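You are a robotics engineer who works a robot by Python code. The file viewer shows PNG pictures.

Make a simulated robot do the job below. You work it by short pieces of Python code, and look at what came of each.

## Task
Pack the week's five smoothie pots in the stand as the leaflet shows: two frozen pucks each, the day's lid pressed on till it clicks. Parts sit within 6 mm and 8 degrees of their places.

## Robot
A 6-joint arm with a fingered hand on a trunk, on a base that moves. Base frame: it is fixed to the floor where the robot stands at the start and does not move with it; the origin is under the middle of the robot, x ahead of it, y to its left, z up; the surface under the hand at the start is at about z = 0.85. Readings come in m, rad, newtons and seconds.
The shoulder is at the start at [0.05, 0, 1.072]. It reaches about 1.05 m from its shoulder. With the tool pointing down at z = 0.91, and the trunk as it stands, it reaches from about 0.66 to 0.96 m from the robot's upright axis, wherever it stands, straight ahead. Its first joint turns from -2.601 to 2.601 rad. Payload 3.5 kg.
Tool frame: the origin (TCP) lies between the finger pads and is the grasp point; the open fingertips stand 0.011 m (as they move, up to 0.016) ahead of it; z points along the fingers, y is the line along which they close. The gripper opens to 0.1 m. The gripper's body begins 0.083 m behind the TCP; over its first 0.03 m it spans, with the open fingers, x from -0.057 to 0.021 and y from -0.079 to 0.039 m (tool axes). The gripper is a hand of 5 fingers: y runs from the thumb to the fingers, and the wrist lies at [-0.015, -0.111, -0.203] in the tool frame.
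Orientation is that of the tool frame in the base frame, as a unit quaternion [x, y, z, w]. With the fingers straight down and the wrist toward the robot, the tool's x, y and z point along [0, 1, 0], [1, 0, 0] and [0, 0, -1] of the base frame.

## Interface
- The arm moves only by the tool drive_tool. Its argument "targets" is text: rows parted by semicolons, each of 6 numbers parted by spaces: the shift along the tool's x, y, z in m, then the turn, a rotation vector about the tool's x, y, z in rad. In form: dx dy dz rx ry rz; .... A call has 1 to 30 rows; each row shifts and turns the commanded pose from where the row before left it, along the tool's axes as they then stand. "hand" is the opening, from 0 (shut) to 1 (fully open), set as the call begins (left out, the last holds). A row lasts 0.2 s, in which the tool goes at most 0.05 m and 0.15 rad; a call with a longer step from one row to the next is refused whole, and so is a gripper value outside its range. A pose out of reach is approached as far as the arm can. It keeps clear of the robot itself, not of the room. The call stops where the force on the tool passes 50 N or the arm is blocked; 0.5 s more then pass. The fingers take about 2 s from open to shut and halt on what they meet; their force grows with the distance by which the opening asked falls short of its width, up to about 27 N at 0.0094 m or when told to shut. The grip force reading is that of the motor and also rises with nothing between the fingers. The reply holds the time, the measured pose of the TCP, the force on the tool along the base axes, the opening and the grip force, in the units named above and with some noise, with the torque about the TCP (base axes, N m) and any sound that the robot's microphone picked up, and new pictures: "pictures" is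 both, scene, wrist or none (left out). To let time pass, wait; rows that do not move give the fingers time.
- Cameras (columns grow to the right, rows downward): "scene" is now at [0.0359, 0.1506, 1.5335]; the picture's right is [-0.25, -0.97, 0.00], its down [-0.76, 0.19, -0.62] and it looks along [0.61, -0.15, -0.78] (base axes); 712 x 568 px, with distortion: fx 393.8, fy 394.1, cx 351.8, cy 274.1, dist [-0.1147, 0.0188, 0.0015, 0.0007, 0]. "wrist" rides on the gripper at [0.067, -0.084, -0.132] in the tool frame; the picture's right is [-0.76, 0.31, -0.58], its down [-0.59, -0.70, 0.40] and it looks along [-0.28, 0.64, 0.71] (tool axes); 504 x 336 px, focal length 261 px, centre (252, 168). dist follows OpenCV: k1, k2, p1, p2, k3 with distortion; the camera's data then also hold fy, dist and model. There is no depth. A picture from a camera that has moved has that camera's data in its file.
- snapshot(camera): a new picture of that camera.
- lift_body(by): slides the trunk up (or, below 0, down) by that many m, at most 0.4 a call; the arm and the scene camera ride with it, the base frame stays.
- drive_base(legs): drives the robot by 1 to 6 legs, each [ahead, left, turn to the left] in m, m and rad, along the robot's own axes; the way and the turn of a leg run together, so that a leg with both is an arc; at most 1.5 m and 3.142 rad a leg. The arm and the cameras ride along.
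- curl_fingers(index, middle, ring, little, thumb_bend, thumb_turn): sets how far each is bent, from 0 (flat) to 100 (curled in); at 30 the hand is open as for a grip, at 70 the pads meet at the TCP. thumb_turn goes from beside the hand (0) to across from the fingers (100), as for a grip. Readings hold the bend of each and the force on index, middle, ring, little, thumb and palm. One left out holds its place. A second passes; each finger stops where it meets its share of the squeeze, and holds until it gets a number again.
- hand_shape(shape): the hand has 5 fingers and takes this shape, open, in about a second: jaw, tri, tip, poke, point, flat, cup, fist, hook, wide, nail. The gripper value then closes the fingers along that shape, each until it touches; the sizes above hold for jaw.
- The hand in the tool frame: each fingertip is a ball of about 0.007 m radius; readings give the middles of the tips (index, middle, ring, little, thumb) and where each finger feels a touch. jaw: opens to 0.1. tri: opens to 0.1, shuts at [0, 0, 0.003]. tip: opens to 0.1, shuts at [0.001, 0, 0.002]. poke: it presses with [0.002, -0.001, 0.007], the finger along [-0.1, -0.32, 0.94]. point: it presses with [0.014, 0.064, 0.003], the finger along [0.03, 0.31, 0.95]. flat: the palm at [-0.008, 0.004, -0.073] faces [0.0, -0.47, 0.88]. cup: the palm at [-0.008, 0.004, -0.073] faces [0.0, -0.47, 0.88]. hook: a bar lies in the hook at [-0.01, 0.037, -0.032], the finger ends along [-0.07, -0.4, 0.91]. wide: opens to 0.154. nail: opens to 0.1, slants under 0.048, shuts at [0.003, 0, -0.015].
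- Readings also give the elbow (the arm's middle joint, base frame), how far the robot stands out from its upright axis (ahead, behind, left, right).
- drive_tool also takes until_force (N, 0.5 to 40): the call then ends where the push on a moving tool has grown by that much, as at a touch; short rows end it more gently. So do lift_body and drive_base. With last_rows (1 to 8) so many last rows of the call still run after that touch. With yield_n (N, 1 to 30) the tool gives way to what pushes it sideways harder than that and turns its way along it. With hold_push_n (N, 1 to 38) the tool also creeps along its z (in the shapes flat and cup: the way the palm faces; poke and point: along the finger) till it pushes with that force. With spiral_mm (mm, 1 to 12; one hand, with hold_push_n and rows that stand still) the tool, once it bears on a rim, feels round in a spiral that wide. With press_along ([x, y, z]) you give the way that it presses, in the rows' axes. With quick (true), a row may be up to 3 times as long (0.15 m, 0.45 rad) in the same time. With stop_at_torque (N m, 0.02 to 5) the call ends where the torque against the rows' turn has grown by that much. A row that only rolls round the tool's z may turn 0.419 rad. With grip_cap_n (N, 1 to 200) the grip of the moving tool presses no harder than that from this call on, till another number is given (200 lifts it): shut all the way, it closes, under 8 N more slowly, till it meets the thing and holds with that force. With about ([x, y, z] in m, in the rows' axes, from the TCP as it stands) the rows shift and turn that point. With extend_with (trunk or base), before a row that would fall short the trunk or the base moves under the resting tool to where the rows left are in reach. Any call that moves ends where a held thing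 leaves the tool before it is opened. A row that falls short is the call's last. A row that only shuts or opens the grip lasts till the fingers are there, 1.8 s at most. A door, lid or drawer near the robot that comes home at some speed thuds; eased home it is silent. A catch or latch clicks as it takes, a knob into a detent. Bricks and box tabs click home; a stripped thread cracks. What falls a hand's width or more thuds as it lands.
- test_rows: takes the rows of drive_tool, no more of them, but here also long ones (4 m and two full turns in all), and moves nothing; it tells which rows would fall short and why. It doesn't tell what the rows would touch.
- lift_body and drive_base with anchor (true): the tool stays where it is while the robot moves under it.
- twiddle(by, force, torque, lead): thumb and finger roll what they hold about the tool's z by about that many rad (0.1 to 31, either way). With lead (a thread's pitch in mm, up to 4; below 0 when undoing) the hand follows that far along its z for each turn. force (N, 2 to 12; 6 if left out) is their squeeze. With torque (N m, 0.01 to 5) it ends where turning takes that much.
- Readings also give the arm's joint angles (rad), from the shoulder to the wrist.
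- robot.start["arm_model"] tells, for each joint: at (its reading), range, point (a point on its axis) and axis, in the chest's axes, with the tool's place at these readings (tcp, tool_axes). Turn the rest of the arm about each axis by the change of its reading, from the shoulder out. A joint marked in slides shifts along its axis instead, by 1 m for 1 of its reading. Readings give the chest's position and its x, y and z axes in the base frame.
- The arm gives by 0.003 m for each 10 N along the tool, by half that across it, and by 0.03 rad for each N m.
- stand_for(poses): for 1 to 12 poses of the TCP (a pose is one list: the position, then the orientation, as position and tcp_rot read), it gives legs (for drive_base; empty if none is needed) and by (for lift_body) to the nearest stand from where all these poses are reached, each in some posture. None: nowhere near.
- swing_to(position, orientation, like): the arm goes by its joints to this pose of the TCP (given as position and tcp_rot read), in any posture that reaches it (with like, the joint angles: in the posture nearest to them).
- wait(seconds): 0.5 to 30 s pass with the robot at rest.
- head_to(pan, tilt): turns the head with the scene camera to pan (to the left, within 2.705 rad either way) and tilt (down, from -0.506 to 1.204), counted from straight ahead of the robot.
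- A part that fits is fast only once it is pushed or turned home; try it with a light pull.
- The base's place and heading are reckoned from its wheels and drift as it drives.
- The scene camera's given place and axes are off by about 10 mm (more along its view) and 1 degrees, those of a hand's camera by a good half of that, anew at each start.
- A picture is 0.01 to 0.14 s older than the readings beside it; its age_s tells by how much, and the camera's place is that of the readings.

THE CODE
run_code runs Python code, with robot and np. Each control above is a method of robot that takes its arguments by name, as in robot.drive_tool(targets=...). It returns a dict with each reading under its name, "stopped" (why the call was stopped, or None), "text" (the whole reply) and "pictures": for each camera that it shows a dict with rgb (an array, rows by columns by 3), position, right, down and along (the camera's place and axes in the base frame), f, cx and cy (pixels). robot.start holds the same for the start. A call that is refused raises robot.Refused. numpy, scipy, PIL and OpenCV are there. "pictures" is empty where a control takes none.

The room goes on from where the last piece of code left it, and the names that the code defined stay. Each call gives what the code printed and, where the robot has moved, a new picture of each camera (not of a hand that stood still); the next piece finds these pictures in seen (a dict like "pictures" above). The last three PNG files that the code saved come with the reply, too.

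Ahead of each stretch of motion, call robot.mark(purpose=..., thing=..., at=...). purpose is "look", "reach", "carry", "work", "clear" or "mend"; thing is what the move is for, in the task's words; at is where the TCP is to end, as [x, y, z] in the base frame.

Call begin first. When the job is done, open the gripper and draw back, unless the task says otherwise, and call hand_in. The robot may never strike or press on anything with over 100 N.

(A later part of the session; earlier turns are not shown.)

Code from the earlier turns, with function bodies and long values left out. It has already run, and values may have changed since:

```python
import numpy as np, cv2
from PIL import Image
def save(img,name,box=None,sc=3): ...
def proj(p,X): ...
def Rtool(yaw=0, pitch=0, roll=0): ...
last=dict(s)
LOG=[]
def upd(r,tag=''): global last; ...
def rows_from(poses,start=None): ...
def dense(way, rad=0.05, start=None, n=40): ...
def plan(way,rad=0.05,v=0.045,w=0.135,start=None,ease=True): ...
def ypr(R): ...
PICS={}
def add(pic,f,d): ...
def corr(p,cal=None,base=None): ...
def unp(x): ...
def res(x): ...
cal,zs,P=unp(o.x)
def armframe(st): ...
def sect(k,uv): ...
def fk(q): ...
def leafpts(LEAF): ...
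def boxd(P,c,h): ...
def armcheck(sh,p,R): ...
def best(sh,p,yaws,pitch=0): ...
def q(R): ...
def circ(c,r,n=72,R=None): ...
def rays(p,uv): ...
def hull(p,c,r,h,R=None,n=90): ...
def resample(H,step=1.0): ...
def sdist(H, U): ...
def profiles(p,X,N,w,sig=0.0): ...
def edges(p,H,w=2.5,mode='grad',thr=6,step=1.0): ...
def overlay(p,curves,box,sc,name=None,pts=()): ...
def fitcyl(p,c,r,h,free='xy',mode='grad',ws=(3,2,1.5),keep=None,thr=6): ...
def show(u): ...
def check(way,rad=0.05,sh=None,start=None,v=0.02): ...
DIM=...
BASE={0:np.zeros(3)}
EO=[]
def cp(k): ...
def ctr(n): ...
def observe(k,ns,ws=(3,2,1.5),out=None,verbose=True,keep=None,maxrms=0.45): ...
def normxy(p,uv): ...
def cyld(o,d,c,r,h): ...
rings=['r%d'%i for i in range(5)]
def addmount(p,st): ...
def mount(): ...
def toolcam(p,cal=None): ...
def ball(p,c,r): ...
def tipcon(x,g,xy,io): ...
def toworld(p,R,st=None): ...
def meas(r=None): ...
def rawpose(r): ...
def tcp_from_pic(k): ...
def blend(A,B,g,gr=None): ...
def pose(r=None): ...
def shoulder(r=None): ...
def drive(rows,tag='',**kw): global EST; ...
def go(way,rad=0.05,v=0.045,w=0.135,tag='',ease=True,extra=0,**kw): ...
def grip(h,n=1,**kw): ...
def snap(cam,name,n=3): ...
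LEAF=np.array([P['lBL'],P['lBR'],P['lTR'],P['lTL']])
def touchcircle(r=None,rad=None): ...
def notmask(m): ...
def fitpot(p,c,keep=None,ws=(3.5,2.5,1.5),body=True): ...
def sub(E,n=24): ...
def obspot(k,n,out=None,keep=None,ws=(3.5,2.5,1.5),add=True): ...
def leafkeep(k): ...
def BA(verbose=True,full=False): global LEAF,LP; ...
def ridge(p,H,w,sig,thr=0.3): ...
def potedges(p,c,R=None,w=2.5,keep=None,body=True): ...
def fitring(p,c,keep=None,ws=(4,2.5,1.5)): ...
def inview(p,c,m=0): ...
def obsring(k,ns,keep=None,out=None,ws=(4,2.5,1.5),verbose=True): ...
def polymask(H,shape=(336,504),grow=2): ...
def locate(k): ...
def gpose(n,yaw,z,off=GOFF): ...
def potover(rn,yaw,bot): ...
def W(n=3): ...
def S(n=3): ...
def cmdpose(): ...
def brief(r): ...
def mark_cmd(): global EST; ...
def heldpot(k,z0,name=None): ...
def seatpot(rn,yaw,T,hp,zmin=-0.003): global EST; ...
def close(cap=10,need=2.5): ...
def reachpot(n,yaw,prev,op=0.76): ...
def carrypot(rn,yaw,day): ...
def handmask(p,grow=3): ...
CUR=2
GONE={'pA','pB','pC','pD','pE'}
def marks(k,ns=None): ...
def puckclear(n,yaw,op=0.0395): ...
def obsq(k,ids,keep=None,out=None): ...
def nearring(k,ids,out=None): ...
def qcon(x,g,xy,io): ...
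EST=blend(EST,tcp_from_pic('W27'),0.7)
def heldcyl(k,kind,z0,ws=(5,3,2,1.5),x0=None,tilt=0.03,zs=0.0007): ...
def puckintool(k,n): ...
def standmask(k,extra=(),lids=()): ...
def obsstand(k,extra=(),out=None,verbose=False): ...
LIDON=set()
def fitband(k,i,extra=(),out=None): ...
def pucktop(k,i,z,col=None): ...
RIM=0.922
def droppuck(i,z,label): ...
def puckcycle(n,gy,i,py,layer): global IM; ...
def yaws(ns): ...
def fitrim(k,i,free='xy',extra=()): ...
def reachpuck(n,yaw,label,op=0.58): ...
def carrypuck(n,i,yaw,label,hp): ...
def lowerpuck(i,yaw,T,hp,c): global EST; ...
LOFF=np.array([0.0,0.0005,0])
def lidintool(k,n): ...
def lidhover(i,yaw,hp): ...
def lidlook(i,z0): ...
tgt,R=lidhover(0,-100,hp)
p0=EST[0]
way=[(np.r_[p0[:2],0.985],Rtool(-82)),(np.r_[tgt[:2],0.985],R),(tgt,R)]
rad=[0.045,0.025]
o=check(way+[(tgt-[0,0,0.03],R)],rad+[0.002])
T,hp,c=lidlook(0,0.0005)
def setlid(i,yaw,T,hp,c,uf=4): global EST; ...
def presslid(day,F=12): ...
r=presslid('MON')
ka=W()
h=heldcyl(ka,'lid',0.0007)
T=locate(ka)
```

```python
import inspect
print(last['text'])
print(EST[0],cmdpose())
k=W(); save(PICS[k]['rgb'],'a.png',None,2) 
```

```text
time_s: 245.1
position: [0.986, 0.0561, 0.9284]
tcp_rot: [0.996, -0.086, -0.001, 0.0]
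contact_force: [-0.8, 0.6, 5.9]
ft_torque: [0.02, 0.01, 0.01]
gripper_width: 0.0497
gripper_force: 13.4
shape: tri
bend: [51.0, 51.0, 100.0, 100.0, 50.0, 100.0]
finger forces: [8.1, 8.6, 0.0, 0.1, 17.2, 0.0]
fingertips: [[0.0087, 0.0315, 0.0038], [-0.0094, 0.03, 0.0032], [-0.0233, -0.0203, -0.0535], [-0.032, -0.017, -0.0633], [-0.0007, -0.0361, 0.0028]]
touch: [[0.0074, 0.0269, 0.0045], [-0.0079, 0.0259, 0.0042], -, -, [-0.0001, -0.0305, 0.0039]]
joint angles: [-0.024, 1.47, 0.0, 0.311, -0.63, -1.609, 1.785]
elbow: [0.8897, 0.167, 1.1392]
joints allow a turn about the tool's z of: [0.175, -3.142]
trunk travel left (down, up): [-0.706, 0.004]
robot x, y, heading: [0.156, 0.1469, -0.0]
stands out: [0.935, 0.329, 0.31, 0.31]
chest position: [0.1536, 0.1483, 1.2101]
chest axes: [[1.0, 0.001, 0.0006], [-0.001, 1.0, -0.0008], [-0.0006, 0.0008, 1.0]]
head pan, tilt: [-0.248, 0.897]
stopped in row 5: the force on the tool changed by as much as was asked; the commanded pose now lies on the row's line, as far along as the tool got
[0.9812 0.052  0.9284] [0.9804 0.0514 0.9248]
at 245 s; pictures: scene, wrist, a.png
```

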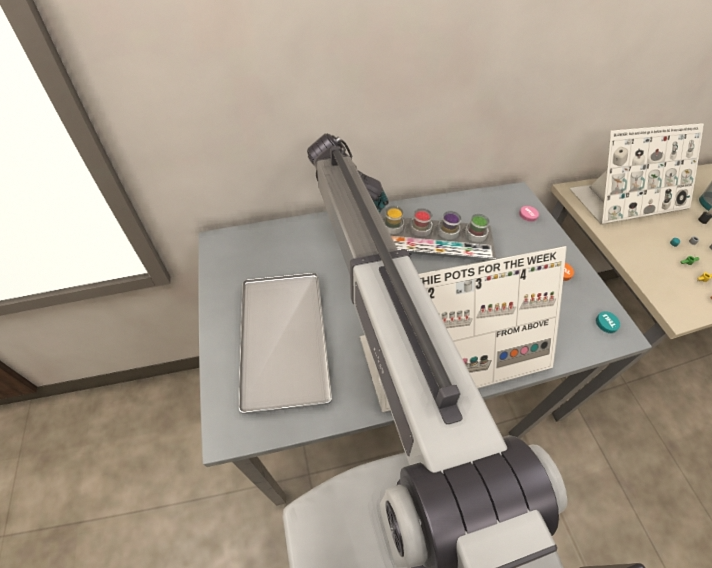

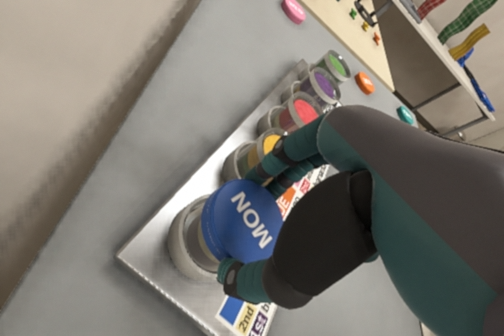

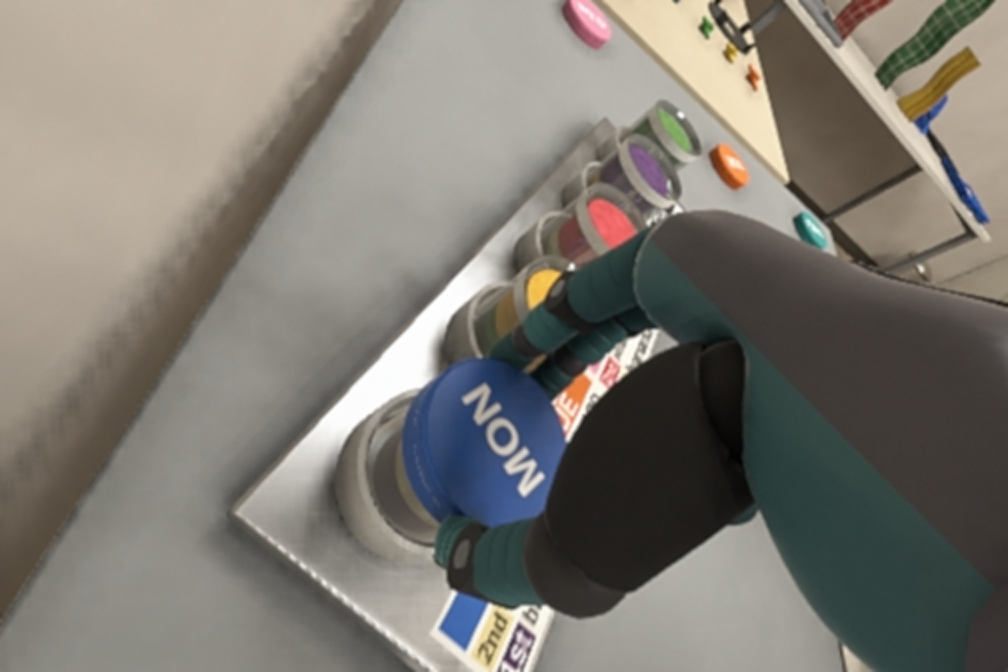

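```python
k0=k
robot.mark(purpose='work',thing='the MON lid: light pull to check that it holds',at=[0.981,0.052,0.933])
r=drive(np.vstack([np.tile([0,0,-0.003,0,0,0],(3,1)),np.zeros((2,6))])); brief(r); print(r['text'])
k1=W()
a=cv2.resize(PICS[k0]['rgb'][150:320,130:310],None,fx=4,fy=4,interpolation=cv2.INTER_CUBIC); b=cv2.resize(PICS[k1]['rgb'][150:320,130:310],None,fx=4,fy=4,interpolation=cv2.INTER_CUBIC)
Image.fromarray(np.hstack([a,b])).save('a.png')
```

```text
t 246.2 EST [0.9807 0.052  0.9363] [-100.    -0.    -0.1] F [0.6, 0.3, -1.3] w 0.0493 gF 13.5 ff [8.1, 7.6, 0.0, 0.1, 15.2, 0.0] cz 1.2101  {'mean force': [0.35, 0.0, -1.62], 'err': ([-2.0, 0.1, -3.7], [0.11, -0.01, -0.0])}
time_s: 246.2
position: [0.984, 0.0562, 0.9337]
tcp_rot: [0.996, -0.086, -0.001, -0.001]
contact_force: [0.6, 0.3, -1.3]
mean force: [0.35, 0.0, -1.62]
ft_torque: [0.01, -0.06, 0.0]
gripper_width: 0.0493
gripper_force: 13.5
shape: tri
bend: [51.0, 51.0, 100.0, 100.0, 50.0, 100.0]
finger forces: [8.1, 7.6, 0.0, 0.1, 15.2, 0.0]
fingertips: [[0.0087, 0.0315, 0.0038], [-0.0094, 0.03, 0.0032], [-0.0233, -0.0203, -0.0535], [-0.032, -0.017, -0.0633], [-0.0002, -0.0348, 0.0032]]
touch: [[0.0079, 0.0279, 0.0052], [-0.0083, 0.0259, 0.0044], -, -, [0.0006, -0.0309, 0.0039]]
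joint angles: [-0.024, 1.477, 0.0, 0.309, -0.63, -1.614, 1.782]
elbow: [0.8887, 0.1619, 1.1444]
joints allow a turn about the tool's z of: [0.175, -3.142]
trunk travel left (down, up): [-0.706, 0.004]
robot x, y, heading: [0.156, 0.1469, -0.0]
stands out: [0.933, 0.329, 0.31, 0.31]
chest position: [0.1542, 0.1481, 1.2101]
chest axes: [[1.0, 0.001, 0.0001], [-0.001, 1.0, -0.0006], [-0.0001, 0.0006, 1.0]]
head pan, tilt: [-0.248, 0.897]
at 246 s; pictures: scene, wrist, a.png
```

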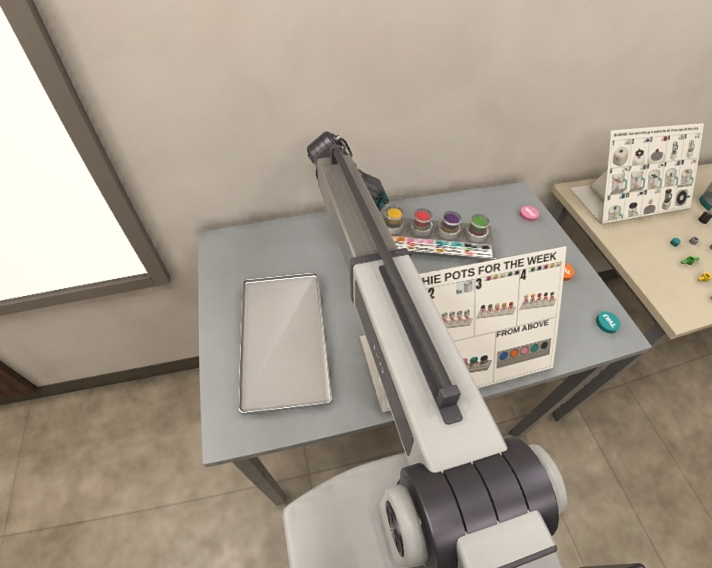

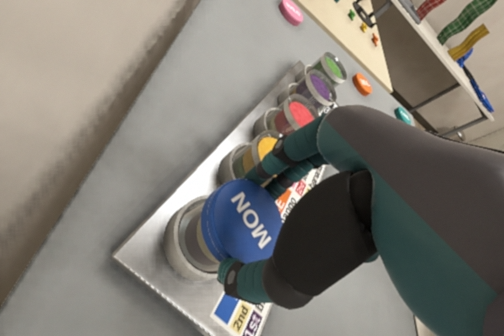

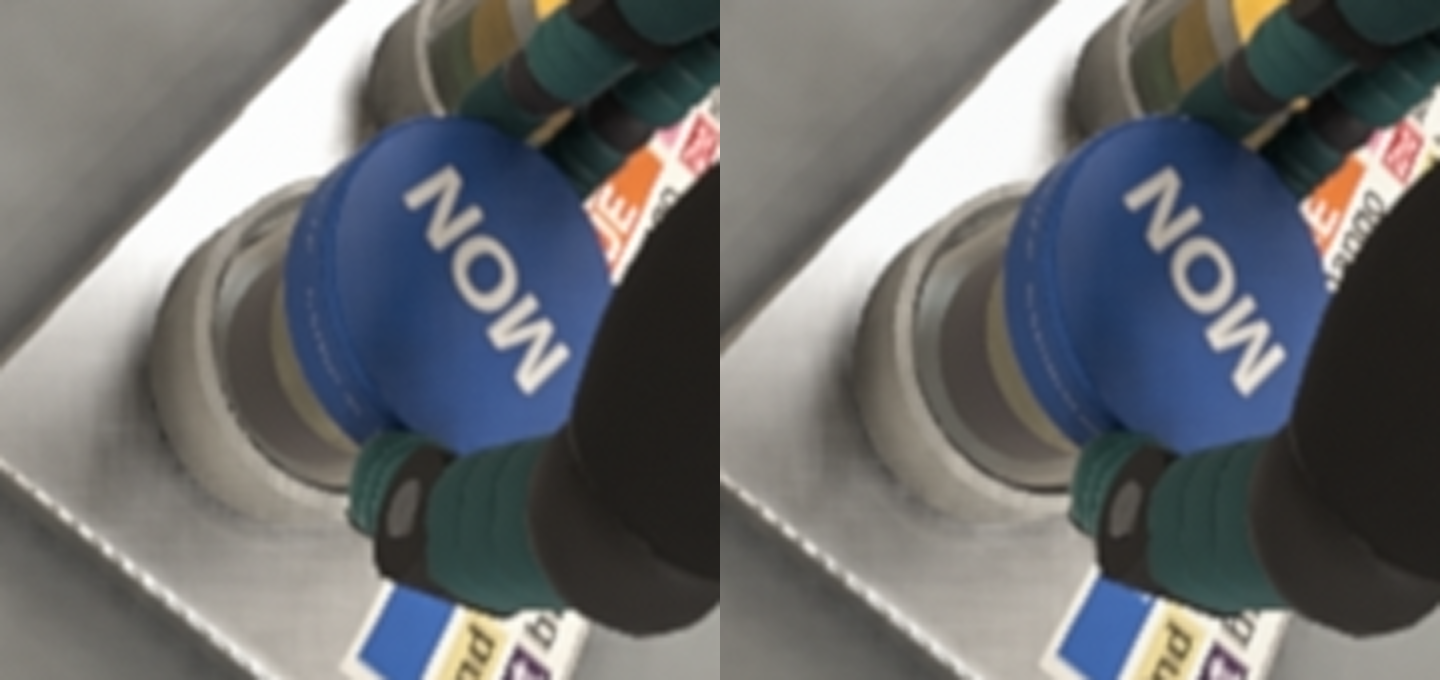

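```python
robot.mark(purpose='work',thing='the MON pot: seat it again after the check',at=[0.981,0.052,0.928])
r=drive(np.tile([0,0,0.002,0,0,0],(5,1)),until_force=4); brief(r); print(cmdpose())
robot.mark(purpose='clear',thing='the MON lid',at=[0.981,0.052,0.98])
r=grip(0.68,3); LIDON.add(0)
print(r['text'])
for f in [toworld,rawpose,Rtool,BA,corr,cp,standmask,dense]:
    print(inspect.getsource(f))
print(BASE,CUR)
```

```text
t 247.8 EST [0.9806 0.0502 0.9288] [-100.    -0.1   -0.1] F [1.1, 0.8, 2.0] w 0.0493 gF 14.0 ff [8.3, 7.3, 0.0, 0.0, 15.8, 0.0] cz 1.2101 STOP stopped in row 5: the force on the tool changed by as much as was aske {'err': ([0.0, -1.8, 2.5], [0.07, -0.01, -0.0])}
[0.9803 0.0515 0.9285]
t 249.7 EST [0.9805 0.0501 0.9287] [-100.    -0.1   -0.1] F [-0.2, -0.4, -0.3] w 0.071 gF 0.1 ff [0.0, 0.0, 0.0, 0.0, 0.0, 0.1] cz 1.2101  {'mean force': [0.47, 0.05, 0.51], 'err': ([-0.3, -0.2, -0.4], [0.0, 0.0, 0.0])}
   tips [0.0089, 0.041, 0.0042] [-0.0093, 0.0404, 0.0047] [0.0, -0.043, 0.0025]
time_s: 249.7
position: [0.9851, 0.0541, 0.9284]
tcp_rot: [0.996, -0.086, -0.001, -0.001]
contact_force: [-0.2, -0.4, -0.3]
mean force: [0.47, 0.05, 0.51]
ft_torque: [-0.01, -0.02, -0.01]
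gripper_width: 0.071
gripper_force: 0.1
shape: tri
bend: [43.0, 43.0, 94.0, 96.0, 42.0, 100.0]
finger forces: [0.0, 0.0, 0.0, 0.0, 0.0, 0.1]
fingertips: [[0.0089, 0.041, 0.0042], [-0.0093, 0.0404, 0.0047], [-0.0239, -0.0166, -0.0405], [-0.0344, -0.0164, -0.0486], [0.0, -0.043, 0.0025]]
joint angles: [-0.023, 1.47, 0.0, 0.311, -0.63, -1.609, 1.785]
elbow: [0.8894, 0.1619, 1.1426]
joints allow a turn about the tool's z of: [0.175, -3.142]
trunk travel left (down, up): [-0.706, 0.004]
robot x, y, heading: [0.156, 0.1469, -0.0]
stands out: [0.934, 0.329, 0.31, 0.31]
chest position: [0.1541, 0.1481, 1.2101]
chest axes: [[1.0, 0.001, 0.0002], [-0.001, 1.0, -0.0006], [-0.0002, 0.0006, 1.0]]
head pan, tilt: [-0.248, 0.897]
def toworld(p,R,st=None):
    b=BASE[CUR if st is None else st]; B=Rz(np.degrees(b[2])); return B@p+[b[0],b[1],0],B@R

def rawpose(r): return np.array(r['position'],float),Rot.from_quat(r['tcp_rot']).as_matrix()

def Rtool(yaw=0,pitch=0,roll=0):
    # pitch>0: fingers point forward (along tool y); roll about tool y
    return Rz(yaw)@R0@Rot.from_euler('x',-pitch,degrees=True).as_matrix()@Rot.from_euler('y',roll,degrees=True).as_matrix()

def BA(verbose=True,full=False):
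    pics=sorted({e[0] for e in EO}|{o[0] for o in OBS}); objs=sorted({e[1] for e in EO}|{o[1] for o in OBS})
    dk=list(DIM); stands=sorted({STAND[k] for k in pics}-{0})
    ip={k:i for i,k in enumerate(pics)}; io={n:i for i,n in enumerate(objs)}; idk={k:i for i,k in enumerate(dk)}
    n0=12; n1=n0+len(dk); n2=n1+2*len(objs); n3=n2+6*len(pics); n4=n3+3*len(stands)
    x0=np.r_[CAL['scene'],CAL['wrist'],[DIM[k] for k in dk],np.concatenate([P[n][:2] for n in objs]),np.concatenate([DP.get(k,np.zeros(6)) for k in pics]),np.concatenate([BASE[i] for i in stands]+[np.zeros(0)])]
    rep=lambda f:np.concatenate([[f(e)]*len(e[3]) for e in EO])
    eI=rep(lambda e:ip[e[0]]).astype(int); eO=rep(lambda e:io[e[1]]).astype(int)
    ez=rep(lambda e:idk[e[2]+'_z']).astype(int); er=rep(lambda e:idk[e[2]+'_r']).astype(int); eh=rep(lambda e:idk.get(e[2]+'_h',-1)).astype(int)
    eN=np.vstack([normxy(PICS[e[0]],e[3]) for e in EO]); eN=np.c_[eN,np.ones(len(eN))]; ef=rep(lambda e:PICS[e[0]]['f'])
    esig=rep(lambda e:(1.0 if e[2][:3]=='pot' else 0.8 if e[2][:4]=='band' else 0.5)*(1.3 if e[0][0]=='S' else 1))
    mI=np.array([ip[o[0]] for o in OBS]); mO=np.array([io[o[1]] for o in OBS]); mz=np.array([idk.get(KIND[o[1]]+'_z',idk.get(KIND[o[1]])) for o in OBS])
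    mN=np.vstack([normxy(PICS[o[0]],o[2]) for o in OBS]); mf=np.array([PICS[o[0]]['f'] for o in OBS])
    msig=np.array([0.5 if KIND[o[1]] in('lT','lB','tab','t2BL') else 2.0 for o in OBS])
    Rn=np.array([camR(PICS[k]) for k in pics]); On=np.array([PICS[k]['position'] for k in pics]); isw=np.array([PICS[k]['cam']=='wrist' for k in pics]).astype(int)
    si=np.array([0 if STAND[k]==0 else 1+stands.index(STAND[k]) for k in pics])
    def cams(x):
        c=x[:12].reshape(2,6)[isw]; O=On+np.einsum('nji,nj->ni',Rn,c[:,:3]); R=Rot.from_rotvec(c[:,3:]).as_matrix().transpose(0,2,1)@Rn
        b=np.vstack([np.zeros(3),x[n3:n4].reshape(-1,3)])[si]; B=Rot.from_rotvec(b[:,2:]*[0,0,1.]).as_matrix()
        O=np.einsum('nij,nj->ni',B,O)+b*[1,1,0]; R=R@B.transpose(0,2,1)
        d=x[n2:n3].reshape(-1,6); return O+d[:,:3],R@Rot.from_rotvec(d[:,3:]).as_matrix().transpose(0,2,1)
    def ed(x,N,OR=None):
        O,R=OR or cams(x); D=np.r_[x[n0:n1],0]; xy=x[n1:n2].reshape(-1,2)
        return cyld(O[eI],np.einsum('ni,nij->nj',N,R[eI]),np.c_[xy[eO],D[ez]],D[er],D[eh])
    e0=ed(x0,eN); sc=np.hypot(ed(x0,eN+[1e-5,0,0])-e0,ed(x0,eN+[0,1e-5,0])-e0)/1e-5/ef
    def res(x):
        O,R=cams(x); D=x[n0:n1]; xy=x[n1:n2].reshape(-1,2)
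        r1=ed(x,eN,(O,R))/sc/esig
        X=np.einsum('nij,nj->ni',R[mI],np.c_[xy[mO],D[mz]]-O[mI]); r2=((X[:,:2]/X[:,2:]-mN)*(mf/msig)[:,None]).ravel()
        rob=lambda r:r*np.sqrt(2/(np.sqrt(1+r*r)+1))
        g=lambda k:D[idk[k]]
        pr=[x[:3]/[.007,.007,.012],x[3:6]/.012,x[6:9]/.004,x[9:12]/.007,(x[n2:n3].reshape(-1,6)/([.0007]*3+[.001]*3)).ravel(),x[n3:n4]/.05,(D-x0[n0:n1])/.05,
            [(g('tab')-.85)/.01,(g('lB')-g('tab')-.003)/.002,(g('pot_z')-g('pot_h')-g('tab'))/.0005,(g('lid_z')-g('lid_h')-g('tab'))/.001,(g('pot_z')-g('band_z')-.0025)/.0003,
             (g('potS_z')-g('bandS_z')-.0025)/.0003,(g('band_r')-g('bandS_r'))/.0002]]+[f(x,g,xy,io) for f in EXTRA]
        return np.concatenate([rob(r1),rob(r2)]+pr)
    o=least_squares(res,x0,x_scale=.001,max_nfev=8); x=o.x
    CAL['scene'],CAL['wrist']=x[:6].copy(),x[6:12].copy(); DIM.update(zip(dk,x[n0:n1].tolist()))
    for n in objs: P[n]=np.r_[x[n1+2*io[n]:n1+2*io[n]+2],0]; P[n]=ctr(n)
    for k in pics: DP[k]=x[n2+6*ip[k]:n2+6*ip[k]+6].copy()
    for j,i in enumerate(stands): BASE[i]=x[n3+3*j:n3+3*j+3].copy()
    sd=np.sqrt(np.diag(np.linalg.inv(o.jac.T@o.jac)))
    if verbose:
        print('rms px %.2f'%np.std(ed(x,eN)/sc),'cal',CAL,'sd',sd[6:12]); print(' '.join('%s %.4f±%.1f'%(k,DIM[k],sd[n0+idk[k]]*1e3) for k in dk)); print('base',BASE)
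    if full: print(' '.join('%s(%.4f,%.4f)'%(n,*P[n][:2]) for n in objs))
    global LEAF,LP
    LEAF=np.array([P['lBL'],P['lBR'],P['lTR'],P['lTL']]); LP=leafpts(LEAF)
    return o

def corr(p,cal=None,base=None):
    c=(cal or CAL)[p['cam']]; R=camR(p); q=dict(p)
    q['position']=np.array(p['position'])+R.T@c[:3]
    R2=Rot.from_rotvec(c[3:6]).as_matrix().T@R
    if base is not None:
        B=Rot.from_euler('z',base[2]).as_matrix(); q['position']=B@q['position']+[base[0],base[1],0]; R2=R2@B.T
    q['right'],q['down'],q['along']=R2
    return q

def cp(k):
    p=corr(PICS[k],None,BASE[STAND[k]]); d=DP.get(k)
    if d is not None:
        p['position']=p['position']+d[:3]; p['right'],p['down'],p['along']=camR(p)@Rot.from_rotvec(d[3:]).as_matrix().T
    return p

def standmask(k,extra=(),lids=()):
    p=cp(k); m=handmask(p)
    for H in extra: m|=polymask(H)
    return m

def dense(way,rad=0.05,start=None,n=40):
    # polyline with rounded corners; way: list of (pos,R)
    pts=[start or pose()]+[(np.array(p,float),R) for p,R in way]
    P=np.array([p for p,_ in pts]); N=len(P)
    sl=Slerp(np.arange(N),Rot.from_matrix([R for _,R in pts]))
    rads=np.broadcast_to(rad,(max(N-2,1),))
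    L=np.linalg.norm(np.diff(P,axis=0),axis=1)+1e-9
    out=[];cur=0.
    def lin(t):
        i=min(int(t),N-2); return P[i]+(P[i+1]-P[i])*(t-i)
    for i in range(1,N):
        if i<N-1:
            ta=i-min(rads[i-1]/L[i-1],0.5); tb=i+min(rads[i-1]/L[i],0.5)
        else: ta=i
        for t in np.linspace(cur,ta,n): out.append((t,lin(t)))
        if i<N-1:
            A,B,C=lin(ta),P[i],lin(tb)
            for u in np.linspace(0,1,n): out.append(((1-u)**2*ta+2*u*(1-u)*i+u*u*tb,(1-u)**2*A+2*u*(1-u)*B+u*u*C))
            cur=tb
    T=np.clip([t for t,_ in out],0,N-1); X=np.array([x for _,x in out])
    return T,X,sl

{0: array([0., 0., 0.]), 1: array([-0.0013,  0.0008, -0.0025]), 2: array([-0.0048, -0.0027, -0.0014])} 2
at 250 s; pictures: scene, wrist
```

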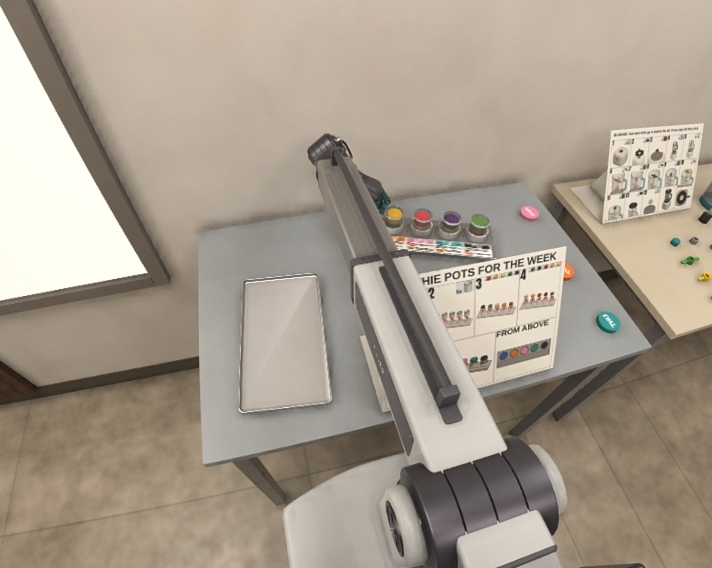

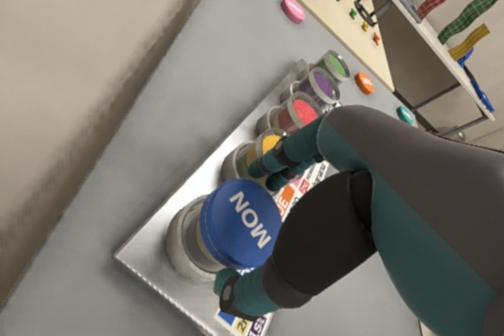

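```python
def ranges(sh,p,minc=0.010):
    ok=[]
    for y in range(-180,180,5):
        c,ch,e,q6,el=armcheck(sh,p,Rtool(y))
        if 0.004<e<0.327 and q6<1.97 and min(c,ch)>minc: ok.append((y,min(c,ch)))
    if not ok: return '-'
    segs=[];s0=ok[0][0];pv=s0
    for y,_ in ok[1:]:
        if y-pv>5: segs.append((s0,pv)); s0=y
        pv=y
    segs.append((s0,pv)); b=max(ok,key=lambda t:t[1])
    return '%s best %d:%.0f'%(segs,b[0],b[1]*1e3)
print(shoulder())
for sx in (0.198,0.17):
  for sy in (-0.25,-0.30,-0.35,-0.40):
    sh=np.array([sx,sy,1.2104]); print('--- shoulder',sh)
    for i,n in zip((1,2,3,4),('TUE','WED','THU','FRI')):
        print('  ',n,'pick',ranges(sh,np.r_[P[n][:2],0.860]),'| place',ranges(sh,np.r_[P['q%d'%i][:2],0.924]))
```

```text
[0.2006 0.1442 1.2104]
--- shoulder [ 0.198  -0.25    1.2104]
   TUE pick [(-180, -75), (15, 140)] best 55:140 | place [(-80, -50), (30, 100)] best 100:18
   WED pick [(-85, 70)] best 60:100 | place [(-110, -70), (45, 115)] best 115:18
   THU pick [(-180, -170), (80, 175)] best 90:155 | place [(-130, -80), (60, 140)] best 140:19
   FRI pick [(60, 165)] best 60:86 | place [(-135, -95), (45, 135)] best 75:21
--- shoulder [ 0.198  -0.3     1.2104]
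   TUE pick [(-180, -80), (30, 145)] best 55:158 | place [(-70, -55), (35, 95)] best 95:17
   WED pick [(-125, 85)] best 65:125 | place [(-100, -70), (50, 115)] best 115:18
   THU pick [(110, 175)] best 110:142 | place [(-125, -85), (60, 140)] best 140:19
   FRI pick [(-180, -180), (70, 175)] best 70:99 | place [(-130, -95), (25, 140)] best 80:34
--- shoulder [ 0.198  -0.35    1.2104]
   TUE pick [(-175, -80), (45, 155)] best 60:177 | place [(35, 85)] best 85:16
   WED pick [(-125, 90)] best 65:151 | place [(-90, -75), (50, 110)] best 110:17
   THU pick - | place [(-120, -85), (55, 135)] best 95:22
   FRI pick [(-180, -165), (75, 175)] best 75:114 | place [(-125, -95), (15, 145)] best 80:54
--- shoulder [ 0.198  -0.4     1.2104]
   TUE pick [(-170, -80), (55, 160)] best 65:196 | place [(40, 80)] best 80:15
   WED pick [(-125, 100)] best 70:178 | place [(-75, -75), (55, 105)] best 105:17
   THU pick - | place [(-110, -85), (40, 130)] best 95:42
   FRI pick [(-180, -155), (80, 175)] best 80:119 | place [(-120, -100), (5, 145)] best 85:77
--- shoulder [ 0.17   -0.25    1.2104]
   TUE pick [(-175, -55), (-5, 135)] best 55:146 | place [(-65, -65), (45, 85)] best 85:15
   WED pick [(-90, 60)] best 60:106 | place [(-95, -80), (55, 100)] best 100:16
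   THU pick [(-180, -150), (70, 175)] best 90:155 | place [(-120, -90), (70, 120)] best 120:16
   FRI pick [(45, 155)] best 65:89 | place [(-135, -100), (45, 135)] best 75:22
--- shoulder [ 0.17   -0.3     1.2104]
   TUE pick [(-175, -65), (15, 145)] best 60:163 | place [(45, 80)] best 80:14
   WED pick [(-110, 70)] best 65:130 | place [(-85, -80), (60, 100)] best 100:15
   THU pick [(-180, -165), (90, 175)] best 90:155 | place [(-115, -95), (70, 120)] best 120:16
   FRI pick [(55, 165)] best 70:102 | place [(-130, -105), (25, 140)] best 80:41
--- shoulder [ 0.17   -0.35    1.2104]
   TUE pick [(-170, -65), (30, 150)] best 65:181 | place [(50, 75)] best 75:14
   WED pick [(-110, 75)] best 65:155 | place [(60, 95)] best 95:15
   THU pick [(-180, -175), (115, 175)] best 165:143 | place [(-105, -95), (60, 115)] best 90:20
   FRI pick [(-165, -165), (60, 170)] best 75:116 | place [(-125, -105), (15, 140)] best 80:61
--- shoulder [ 0.17   -0.4     1.2104]
   TUE pick [(-165, -65), (40, 155)] best 65:199 | place [(50, 65)] best 65:12
   WED pick [(-110, 85)] best 70:181 | place [(65, 90)] best 90:14
   THU pick [(145, 175)] best 175:147 | place [(-95, -95), (40, 110)] best 95:39
   FRI pick [(-160, -155), (65, 175)] best 80:119 | place [(-120, -110), (5, 135)] best 85:81
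at 250 s; pictures: none, as the robot has not moved
```

```python
prev=None
for j,(tag,r) in enumerate(LOG):
    b=r.get('robot x, y, heading')
    if prev is not None and b is not None and np.linalg.norm(np.array(b[:2])-np.array(prev['robot x, y, heading'][:2]))>0.03:
        print(j,tag,'dt',r['time_s']-prev['time_s'],prev['robot x, y, heading'],'->',b,prev['position'],'->',r['position'],prev['joint angles'],r['joint angles'])
        print(r['text'][-600:]); print()
    if b is not None: prev=r
print(robot.start['text'][:3000])
```

```text
7  dt 7.400000000000002 [0.0007, 0.0047, -0.005] -> [0.1493, -0.3126, -0.005] [0.761, -0.3588, 1.0022] -> [0.7637, -0.3538, 1.0026] [0.609, 1.564, 0.0, 0.314, 0.644, -1.51, -1.504] [0.255, 1.56, 0.0, 0.04, 0.599, -1.299, -1.215]
258, 0.0041], [-0.0073, 0.0261, 0.0037], [-0.0233, -0.0191, -0.0544], [-0.0322, -0.0166, -0.0624], [0.0004, -0.0349, 0.0034]]
touch: [[0.007, 0.0208, 0.0036], [-0.0055, 0.0224, 0.0041], -, -, [0.0, -0.0292, 0.0029]]
joint angles: [0.255, 1.56, 0.0, 0.04, 0.599, -1.299, -1.215]
elbow: [0.6047, -0.422, 1.2085]
trunk travel left (down, up): [-0.706, 0.004]
robot x, y, heading: [0.1493, -0.3126, -0.005]
stands out: [0.675, 0.329, 0.31, 0.31]
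chest position: [0.1499, -0.3148, 1.2096]
chest axes: [[1.0, -0.0051, 0.0004], [0.0051, 1.0, -0.0004], [-0.0004, 0.0004, 1.0]]
head pan, tilt: [-0.248, 0.897]

33  dt 9.800000000000011 [0.1492, -0.3125, -0.005] -> [0.156, 0.1469, -0.0] [0.8701, 0.1738, 1.0111] -> [0.8738, 0.1793, 1.0122] [-0.703, 1.578, 0.0, 0.253, -0.45, -1.1, 0.808] [-0.03, 1.578, 0.0, 0.08, -0.017, -0.932, 0.028]
.0, 94.0, 95.0, 45.0, 100.0]
finger forces: [0.0, 0.0, 0.0, 0.0, 0.1, 0.1]
fingertips: [[0.01, 0.038, 0.0039], [-0.0091, 0.0385, 0.0043], [-0.0226, -0.0164, -0.0409], [-0.0327, -0.0158, -0.0479], [-0.0001, -0.0394, 0.0029]]
joint angles: [-0.03, 1.578, 0.0, 0.08, -0.017, -0.932, 0.028]
elbow: [0.662, 0.163, 1.2146]
trunk travel left (down, up): [-0.706, 0.004]
robot x, y, heading: [0.156, 0.1469, -0.0]
stands out: [0.786, 0.329, 0.31, 0.31]
chest position: [0.1515, 0.1475, 1.2108]
chest axes: [[1.0, 0.001, 0.0006], [-0.001, 1.0, -0.0007], [-0.0006, 0.0007, 1.0]]
head pan, tilt: [-0.248, 0.897]

time_s: 0.0
position: [0.5171, 0.1406, 1.1734]
tcp_rot: [0.708, 0.707, 0.0, 0.002]
contact_force: [0.4, 0.4, -0.3]
ft_torque: [0.02, 0.0, 0.02]
gripper_width: 0.0998
gripper_force: 0.0
shape: jaw
bend: [30.0, 30.0, 30.0, 30.0, 30.0, 98.0]
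finger forces: [0.0, 0.0, 0.0, 0.0, 0.0, 0.0]
fingertips: [[0.0057, 0.055, 0.0001], [-0.0114, 0.0574, 0.0045], [-0.0282, 0.0569, 0.0003], [-0.0434, 0.0526, -0.0217], [0.0008, -0.058, 0.0035]]
joint angles: [-0.335, 2.248, 0.0, 0.005, -0.199, -1.628, 0.26]
elbow: [0.3345, 0.1015, 1.3145]
trunk travel left (down, up): [-0.567, 0.143]
robot x, y, heading: [0.0007, 0.0047, -0.005]
stands out: [0.588, 0.31, 0.31, 0.31]
chest position: [-0.0007, 0.0005, 1.0709]
chest axes: [[1.0, 0.0, 0.001], [0.0, 1.0, -0.0009], [-0.001, 0.0009, 1.0]]
head pan, tilt: [-0.248, 0.897]
at 250 s; pictures: none, as the robot has not moved
```

```python
mark_cmd()
p0=EST[0].copy()
for yw,pk in[(0,[0.86,0.02,1.02]),(20,[0.86,0.02,1.02]),(30,[0.86,0.0,1.01]),(0,[0.85,0.0,1.03])]:
    way=[(np.r_[p0[:2],0.995],Rtool(-100)),(np.array(pk),Rtool(yw))]
    o=check(way,0.03)
    sh=shoulder(); cl=[armcheck(sh+[-0.005*t,-0.41*t,0],np.array(pk)+[-0.005*t,-0.41*t,0],Rtool(yw))[:2] for t in np.linspace(0,1,30)]
    print(yw,'ride',np.round(np.min(cl,0)*1e3))
    sh2=sh+[-0.005,-0.41,0]; g,R=gpose('TUE',85,0.869,LOFF)
    check([(g+[0,0,0.09],R),(g,R)],0.05,sh=sh2,start=(np.array(pk)+[-0.005,-0.41,0],Rtool(yw)))
```

```text
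clear arm 27 (end 59) hand 153 mm; ext 0.086..0.307; q6 max 1.67; el -0.07..0.02
0 ride [ 59. 149.]
clear arm 80 (end 140) hand 139 mm; ext 0.076..0.123; q6 max 1.74; el -0.23..0.02
clear arm 27 (end 59) hand 148 mm; ext 0.103..0.307; q6 max 1.67; el -0.07..0.02
20 ride [ 59. 142.]
clear arm 95 (end 140) hand 157 mm; ext 0.101..0.123; q6 max 1.74; el -0.23..0.02
clear arm 27 (end 54) hand 141 mm; ext 0.115..0.307; q6 max 1.67; el -0.07..0.00
30 ride [ 54. 135.]
clear arm 108 (end 140) hand 164 mm; ext 0.113..0.127; q6 max 1.74; el -0.23..-0.00
clear arm 27 (end 65) hand 151 mm; ext 0.082..0.307; q6 max 1.67; el -0.07..0.04
0 ride [ 65. 147.]
clear arm 95 (end 140) hand 145 mm; ext 0.075..0.123; q6 max 1.75; el -0.23..0.04
at 250 s; pictures: scene, wrist
```

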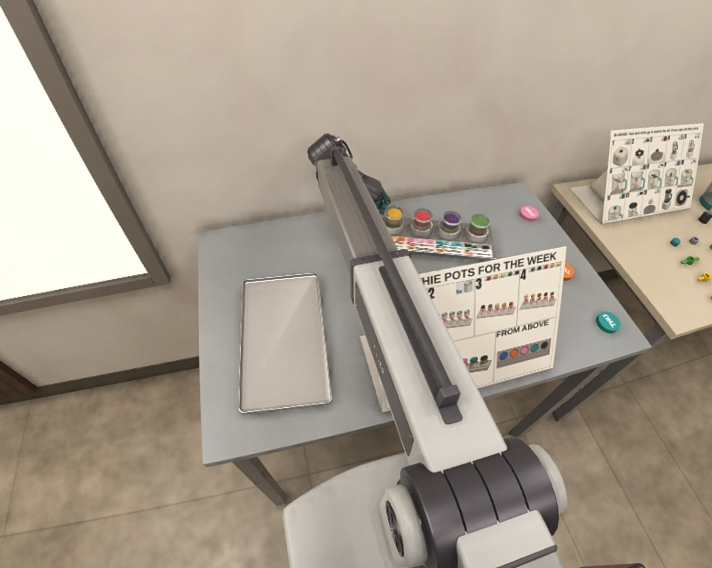

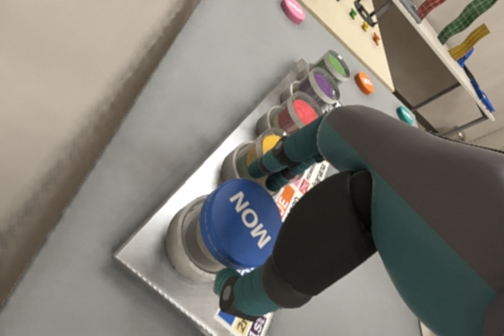

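```python
robot.mark(purpose='clear',thing='the MON lid',at=[0.86,0.02,1.02])
r=go([(np.r_[p0[:2],0.995],Rtool(-100)),(np.array([0.86,0.02,1.02]),Rtool(10))],0.03,v=0.035)
kA=W(); save(PICS[kA]['rgb'],'a.png',None,2)
print(r['stopped'],shoulder(),armcheck(shoulder(),*EST))
if not r['stopped']:
    robot.mark(purpose='reach',thing='the TUE lid',at=[0.855,-0.39,1.02])
    r=upd(robot.drive_base(legs=[[-0.005,-0.41,0]]),'base3')
    CUR=3; BASE[3]=BASE[2].copy(); EST=meas(); brief(r); print(r['robot x, y, heading'],shoulder())
```

```text
t 254.5 EST [0.8599 0.0205 1.0197] [10. -0. -0.] F [-0.4, -0.8, -0.4] w 0.071 gF 0.1 ff [0.0, 0.1, 0.0, 0.0, 0.0, 0.1] cz 1.2106  {'err': ([-0.3, 1.6, -1.0], [-0.09, 0.07, -0.02])}
None [0.1993 0.1445 1.2109] (np.float64(0.05917113040054576), np.float64(0.15635487197427744), np.float64(0.09604644142815083), np.float64(1.0184899762738555), np.float64(0.020398152807355924))
t 257.1 EST [ 0.8531 -0.3872  1.019 ] [10.1 -0.1 -0.1] F [-0.7, 0.4, 0.0] w 0.071 gF 0.0 ff [0.1, 0.1, 0.0, 0.1, 0.0, 0.0] cz 1.2106  
[0.1518, -0.2618, 0.004] [ 0.1937 -0.2676  1.2109]
at 257 s; pictures: scene, wrist, a.png
```

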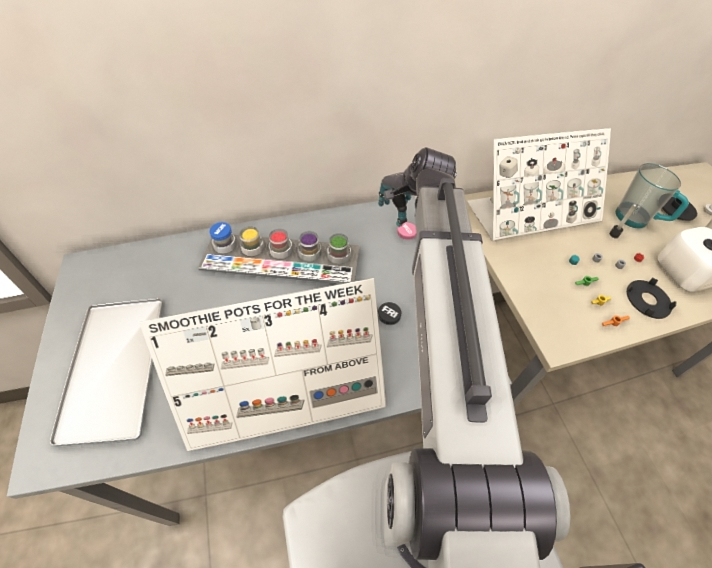

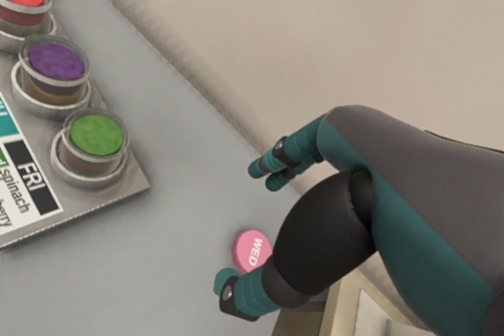

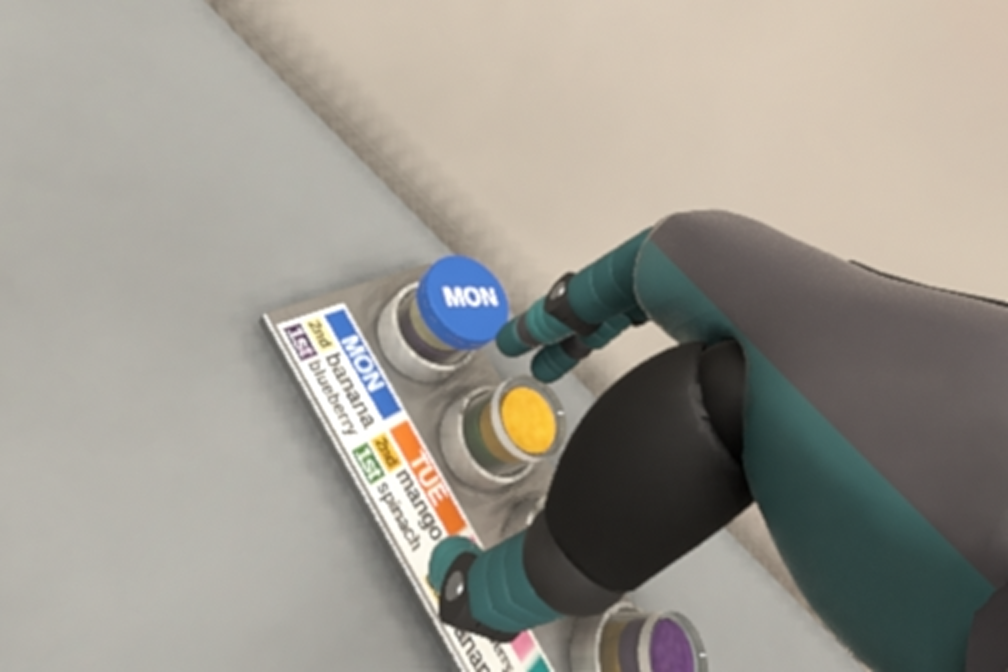

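```python
ks=S(); kw=W()
o1=([],[]); observe(ks,['WED','FRI'],ws=(6,4,2,1.5),out=o1)
o2=([],[]); observe(kw,['WED'],ws=(8,5,3,1.5),out=o2,keep=notmask(handmask(cp(kw))))
p=cp(ks); a=overlay(p,o1[0]+[hull(p,ctr(n),DIM['ring_r'],0) for n in rings],(180,200,440,340),4,None,o1[1]); Image.fromarray(a).save('a.png')
p=cp(kw); overlay(p,o2[0]+[hull(p,ctr(n),DIM['ring_r'],0) for n in rings[3:]],(0,0,330,336),3,'b.png',o2[1]);
```

```text
S89 WED d(mm) 12.8 -5.4 n 34 rms 0.14 
S89 FRI d(mm) 0.7 -0.6 n 69 rms 0.13 
W90 WED d(mm) 9.6 -6.1 n 54 rms 0.16
at 257 s; pictures: a.png, b.png
```

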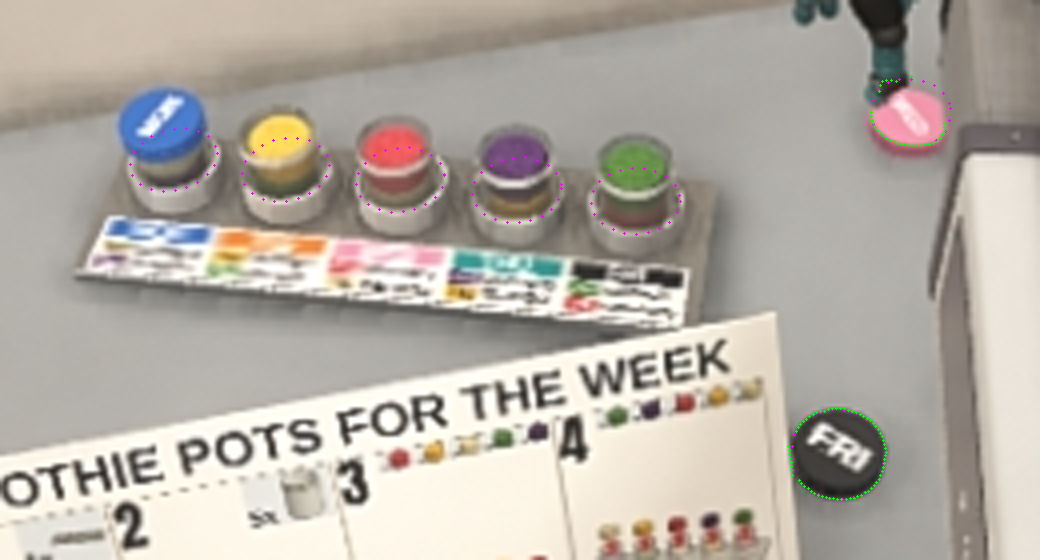

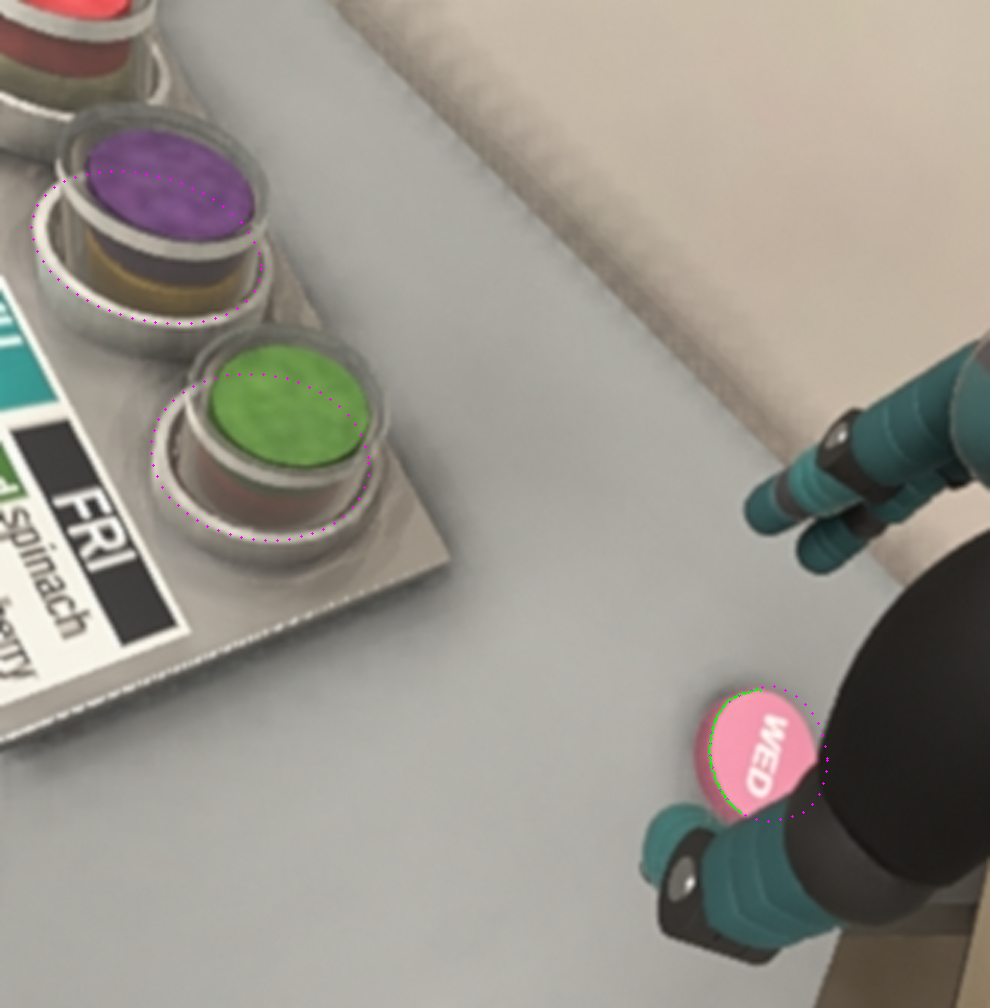

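```python
EO[:]=[e for e in EO if not(e[0] in(ks,kw) and e[1]=='WED')]
o2=([],[]); obsstand(kw,(),o2,verbose=True)
o1=([],[]); 
p=cp(ks); m=np.zeros(p['rgb'].shape[:2],bool)
for i in range(5): m|=polymask(hull(p,np.r_[P['q%d'%i][:2],RIM+(0.004 if i in LIDON else 0)],0.029 if i in LIDON else 0.026,0.034),grow=0)
obsring(ks,rings,notmask(m),o1,ws=(2.5,1.5,1))
o3=([],[]); obsstand(kA,(),o3,verbose=True)
BA(); 
p=cp(kw); overlay(p,marks(kw,['WED','r3','r4']),(0,0,330,336),3,'b.png',o2[1]);
p=cp(ks); overlay(p,marks(ks,['WED','FRI']+list(rings))+[proj(p,LEAF[[2,3]])],(130,200,440,340),4,'a.png',o1[1]);
EST=meas(); mark_cmd(); print(EST[0],shoulder())
```

```text
W90 r2 d(mm) [ 2.1 -0.6] 31 rms 0.07 
W90 r3 d(mm) [ 2.3 -0.9] 109 rms 0.10 
W90 r4 d(mm) [ 2.3 -1.4] 114 rms 0.10 
W90 WED d(mm) 2.7 -0.9 n 79 rms 0.45 SKIP
Traceback (most recent call last):
  File "code79", line 5, in <module>
    for i in range(5): m|=polymask(hull(p,np.r_[P['q%d'%i][:2],RIM+(0.004 if i in LIDON else 0)],0.029 if i in LIDON else 0.026,0.034),grow=0)
                       ^^^^^^^^^^^^^^^^^^^^^^^^^^^^^^^^^^^^^^^^^^^^^^^^^^^^^^^^^^^^^^^^^^^^^^^^^^^^^^^^^^^^^^^^^^^^^^^^^^^^^^^^^^^^^^^^^^^^^^^
ValueError: operands could not be broadcast together with shapes (568,712) (336,504) (568,712)
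at 257 s; pictures: none, as the robot has not moved
```

```python
p=cp(ks); Hs=[hull(p,np.r_[P['q%d'%i][:2],RIM+(0.004 if i in LIDON else 0)],0.029 if i in LIDON else 0.026,0.034) for i in range(5)]
def keepS(E):
    E=np.atleast_2d(E)
    if len(E)==0: return np.zeros(0,bool)
    return np.array([all(cv2.pointPolygonTest(np.array(H,np.float32),(float(u[0]),float(u[1])),True)<-0.5 for H in Hs) for u in E])
o1=([],[])
try: obsring(ks,rings,keepS,o1,ws=(2.5,1.5,1))
except Exception as e: print('err',e)
o3=([],[]); obsstand(kA,(),o3,verbose=True)
BA(); 
p=cp(kw); overlay(p,marks(kw,['WED','r3','r4']),(0,0,330,336),3,'b.png',o2[1]);
p=cp(ks); overlay(p,marks(ks,['WED','FRI']+list(rings))+[proj(p,LEAF[[2,3]])],(130,200,440,340),4,'a.png',o1[1]);
EST=meas(); mark_cmd(); print(EST[0],shoulder())
```

```text
S89 r0 d(mm) [-1. -0.] 33 rms 0.13 
S89 r1 d(mm) [-0.5  0. ] 36 rms 0.10 
S89 r2 d(mm) [-0.8 -0.2] 38 rms 0.20 
S89 r3 d(mm) [-0.1 -0.1] 37 rms 0.15 
S89 r4 d(mm) [-0.3 -0.5] 39 rms 0.18 
W88 r0 d(mm) [ 2.6 -1.7] 26 rms 0.07 
W88 r1 d(mm) [ 2.4 -2. ] 42 rms 0.07 
W88 r2 d(mm) [0. 0.] 0 rms 9.00 SKIP
W88 r3 d(mm) [ 2.2 -2.5] 23 rms 0.06 SKIP
rms px 0.23 cal {'scene': array([ 0.0035,  0.0083, -0.0156,  0.0023, -0.0003, -0.0226]), 'wrist': array([-0.0018,  0.0004, -0.0045,  0.0038,  0.007 ,  0.0017])} sd [0.0004 0.0003 0.0006 0.0005 0.0005 0.0006]
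tab 0.8478±0.9 lid_z 0.8610±0.7 lid_r 0.0290±0.0 lid_h 0.0127±0.1 puck_z 0.8746±0.8 puck_r 0.0212±0.0 puck_h 0.0218±0.2 ring_z 0.8845±0.7 ring_r 0.0304±0.0 pot_z 0.9028±0.8 pot_r 0.0252±0.1 pot_h 0.0551±0.5 lT 1.1133±0.9 lB 0.8526±1.3 t2BL 0.8061±6.2 potS_z 0.9189±1.0 potS_r 0.0262±50.0 potS_h 0.0500±50.0 band_z 0.9002±0.8 band_r 0.0253±0.2 bandS_z 0.9164±0.9 bandS_r 0.0253±0.3
base {0: array([0., 0., 0.]), 1: array([-0.001 ,  0.0011, -0.0027]), 2: array([-0.0049, -0.002 , -0.0017]), 3: array([-0.0055,  0.0017, -0.0052])}
[ 0.8515 -0.3872  1.0193] [ 0.192  -0.264   1.2109]
at 257 s; pictures: scene, wrist, b.png, a.png
```

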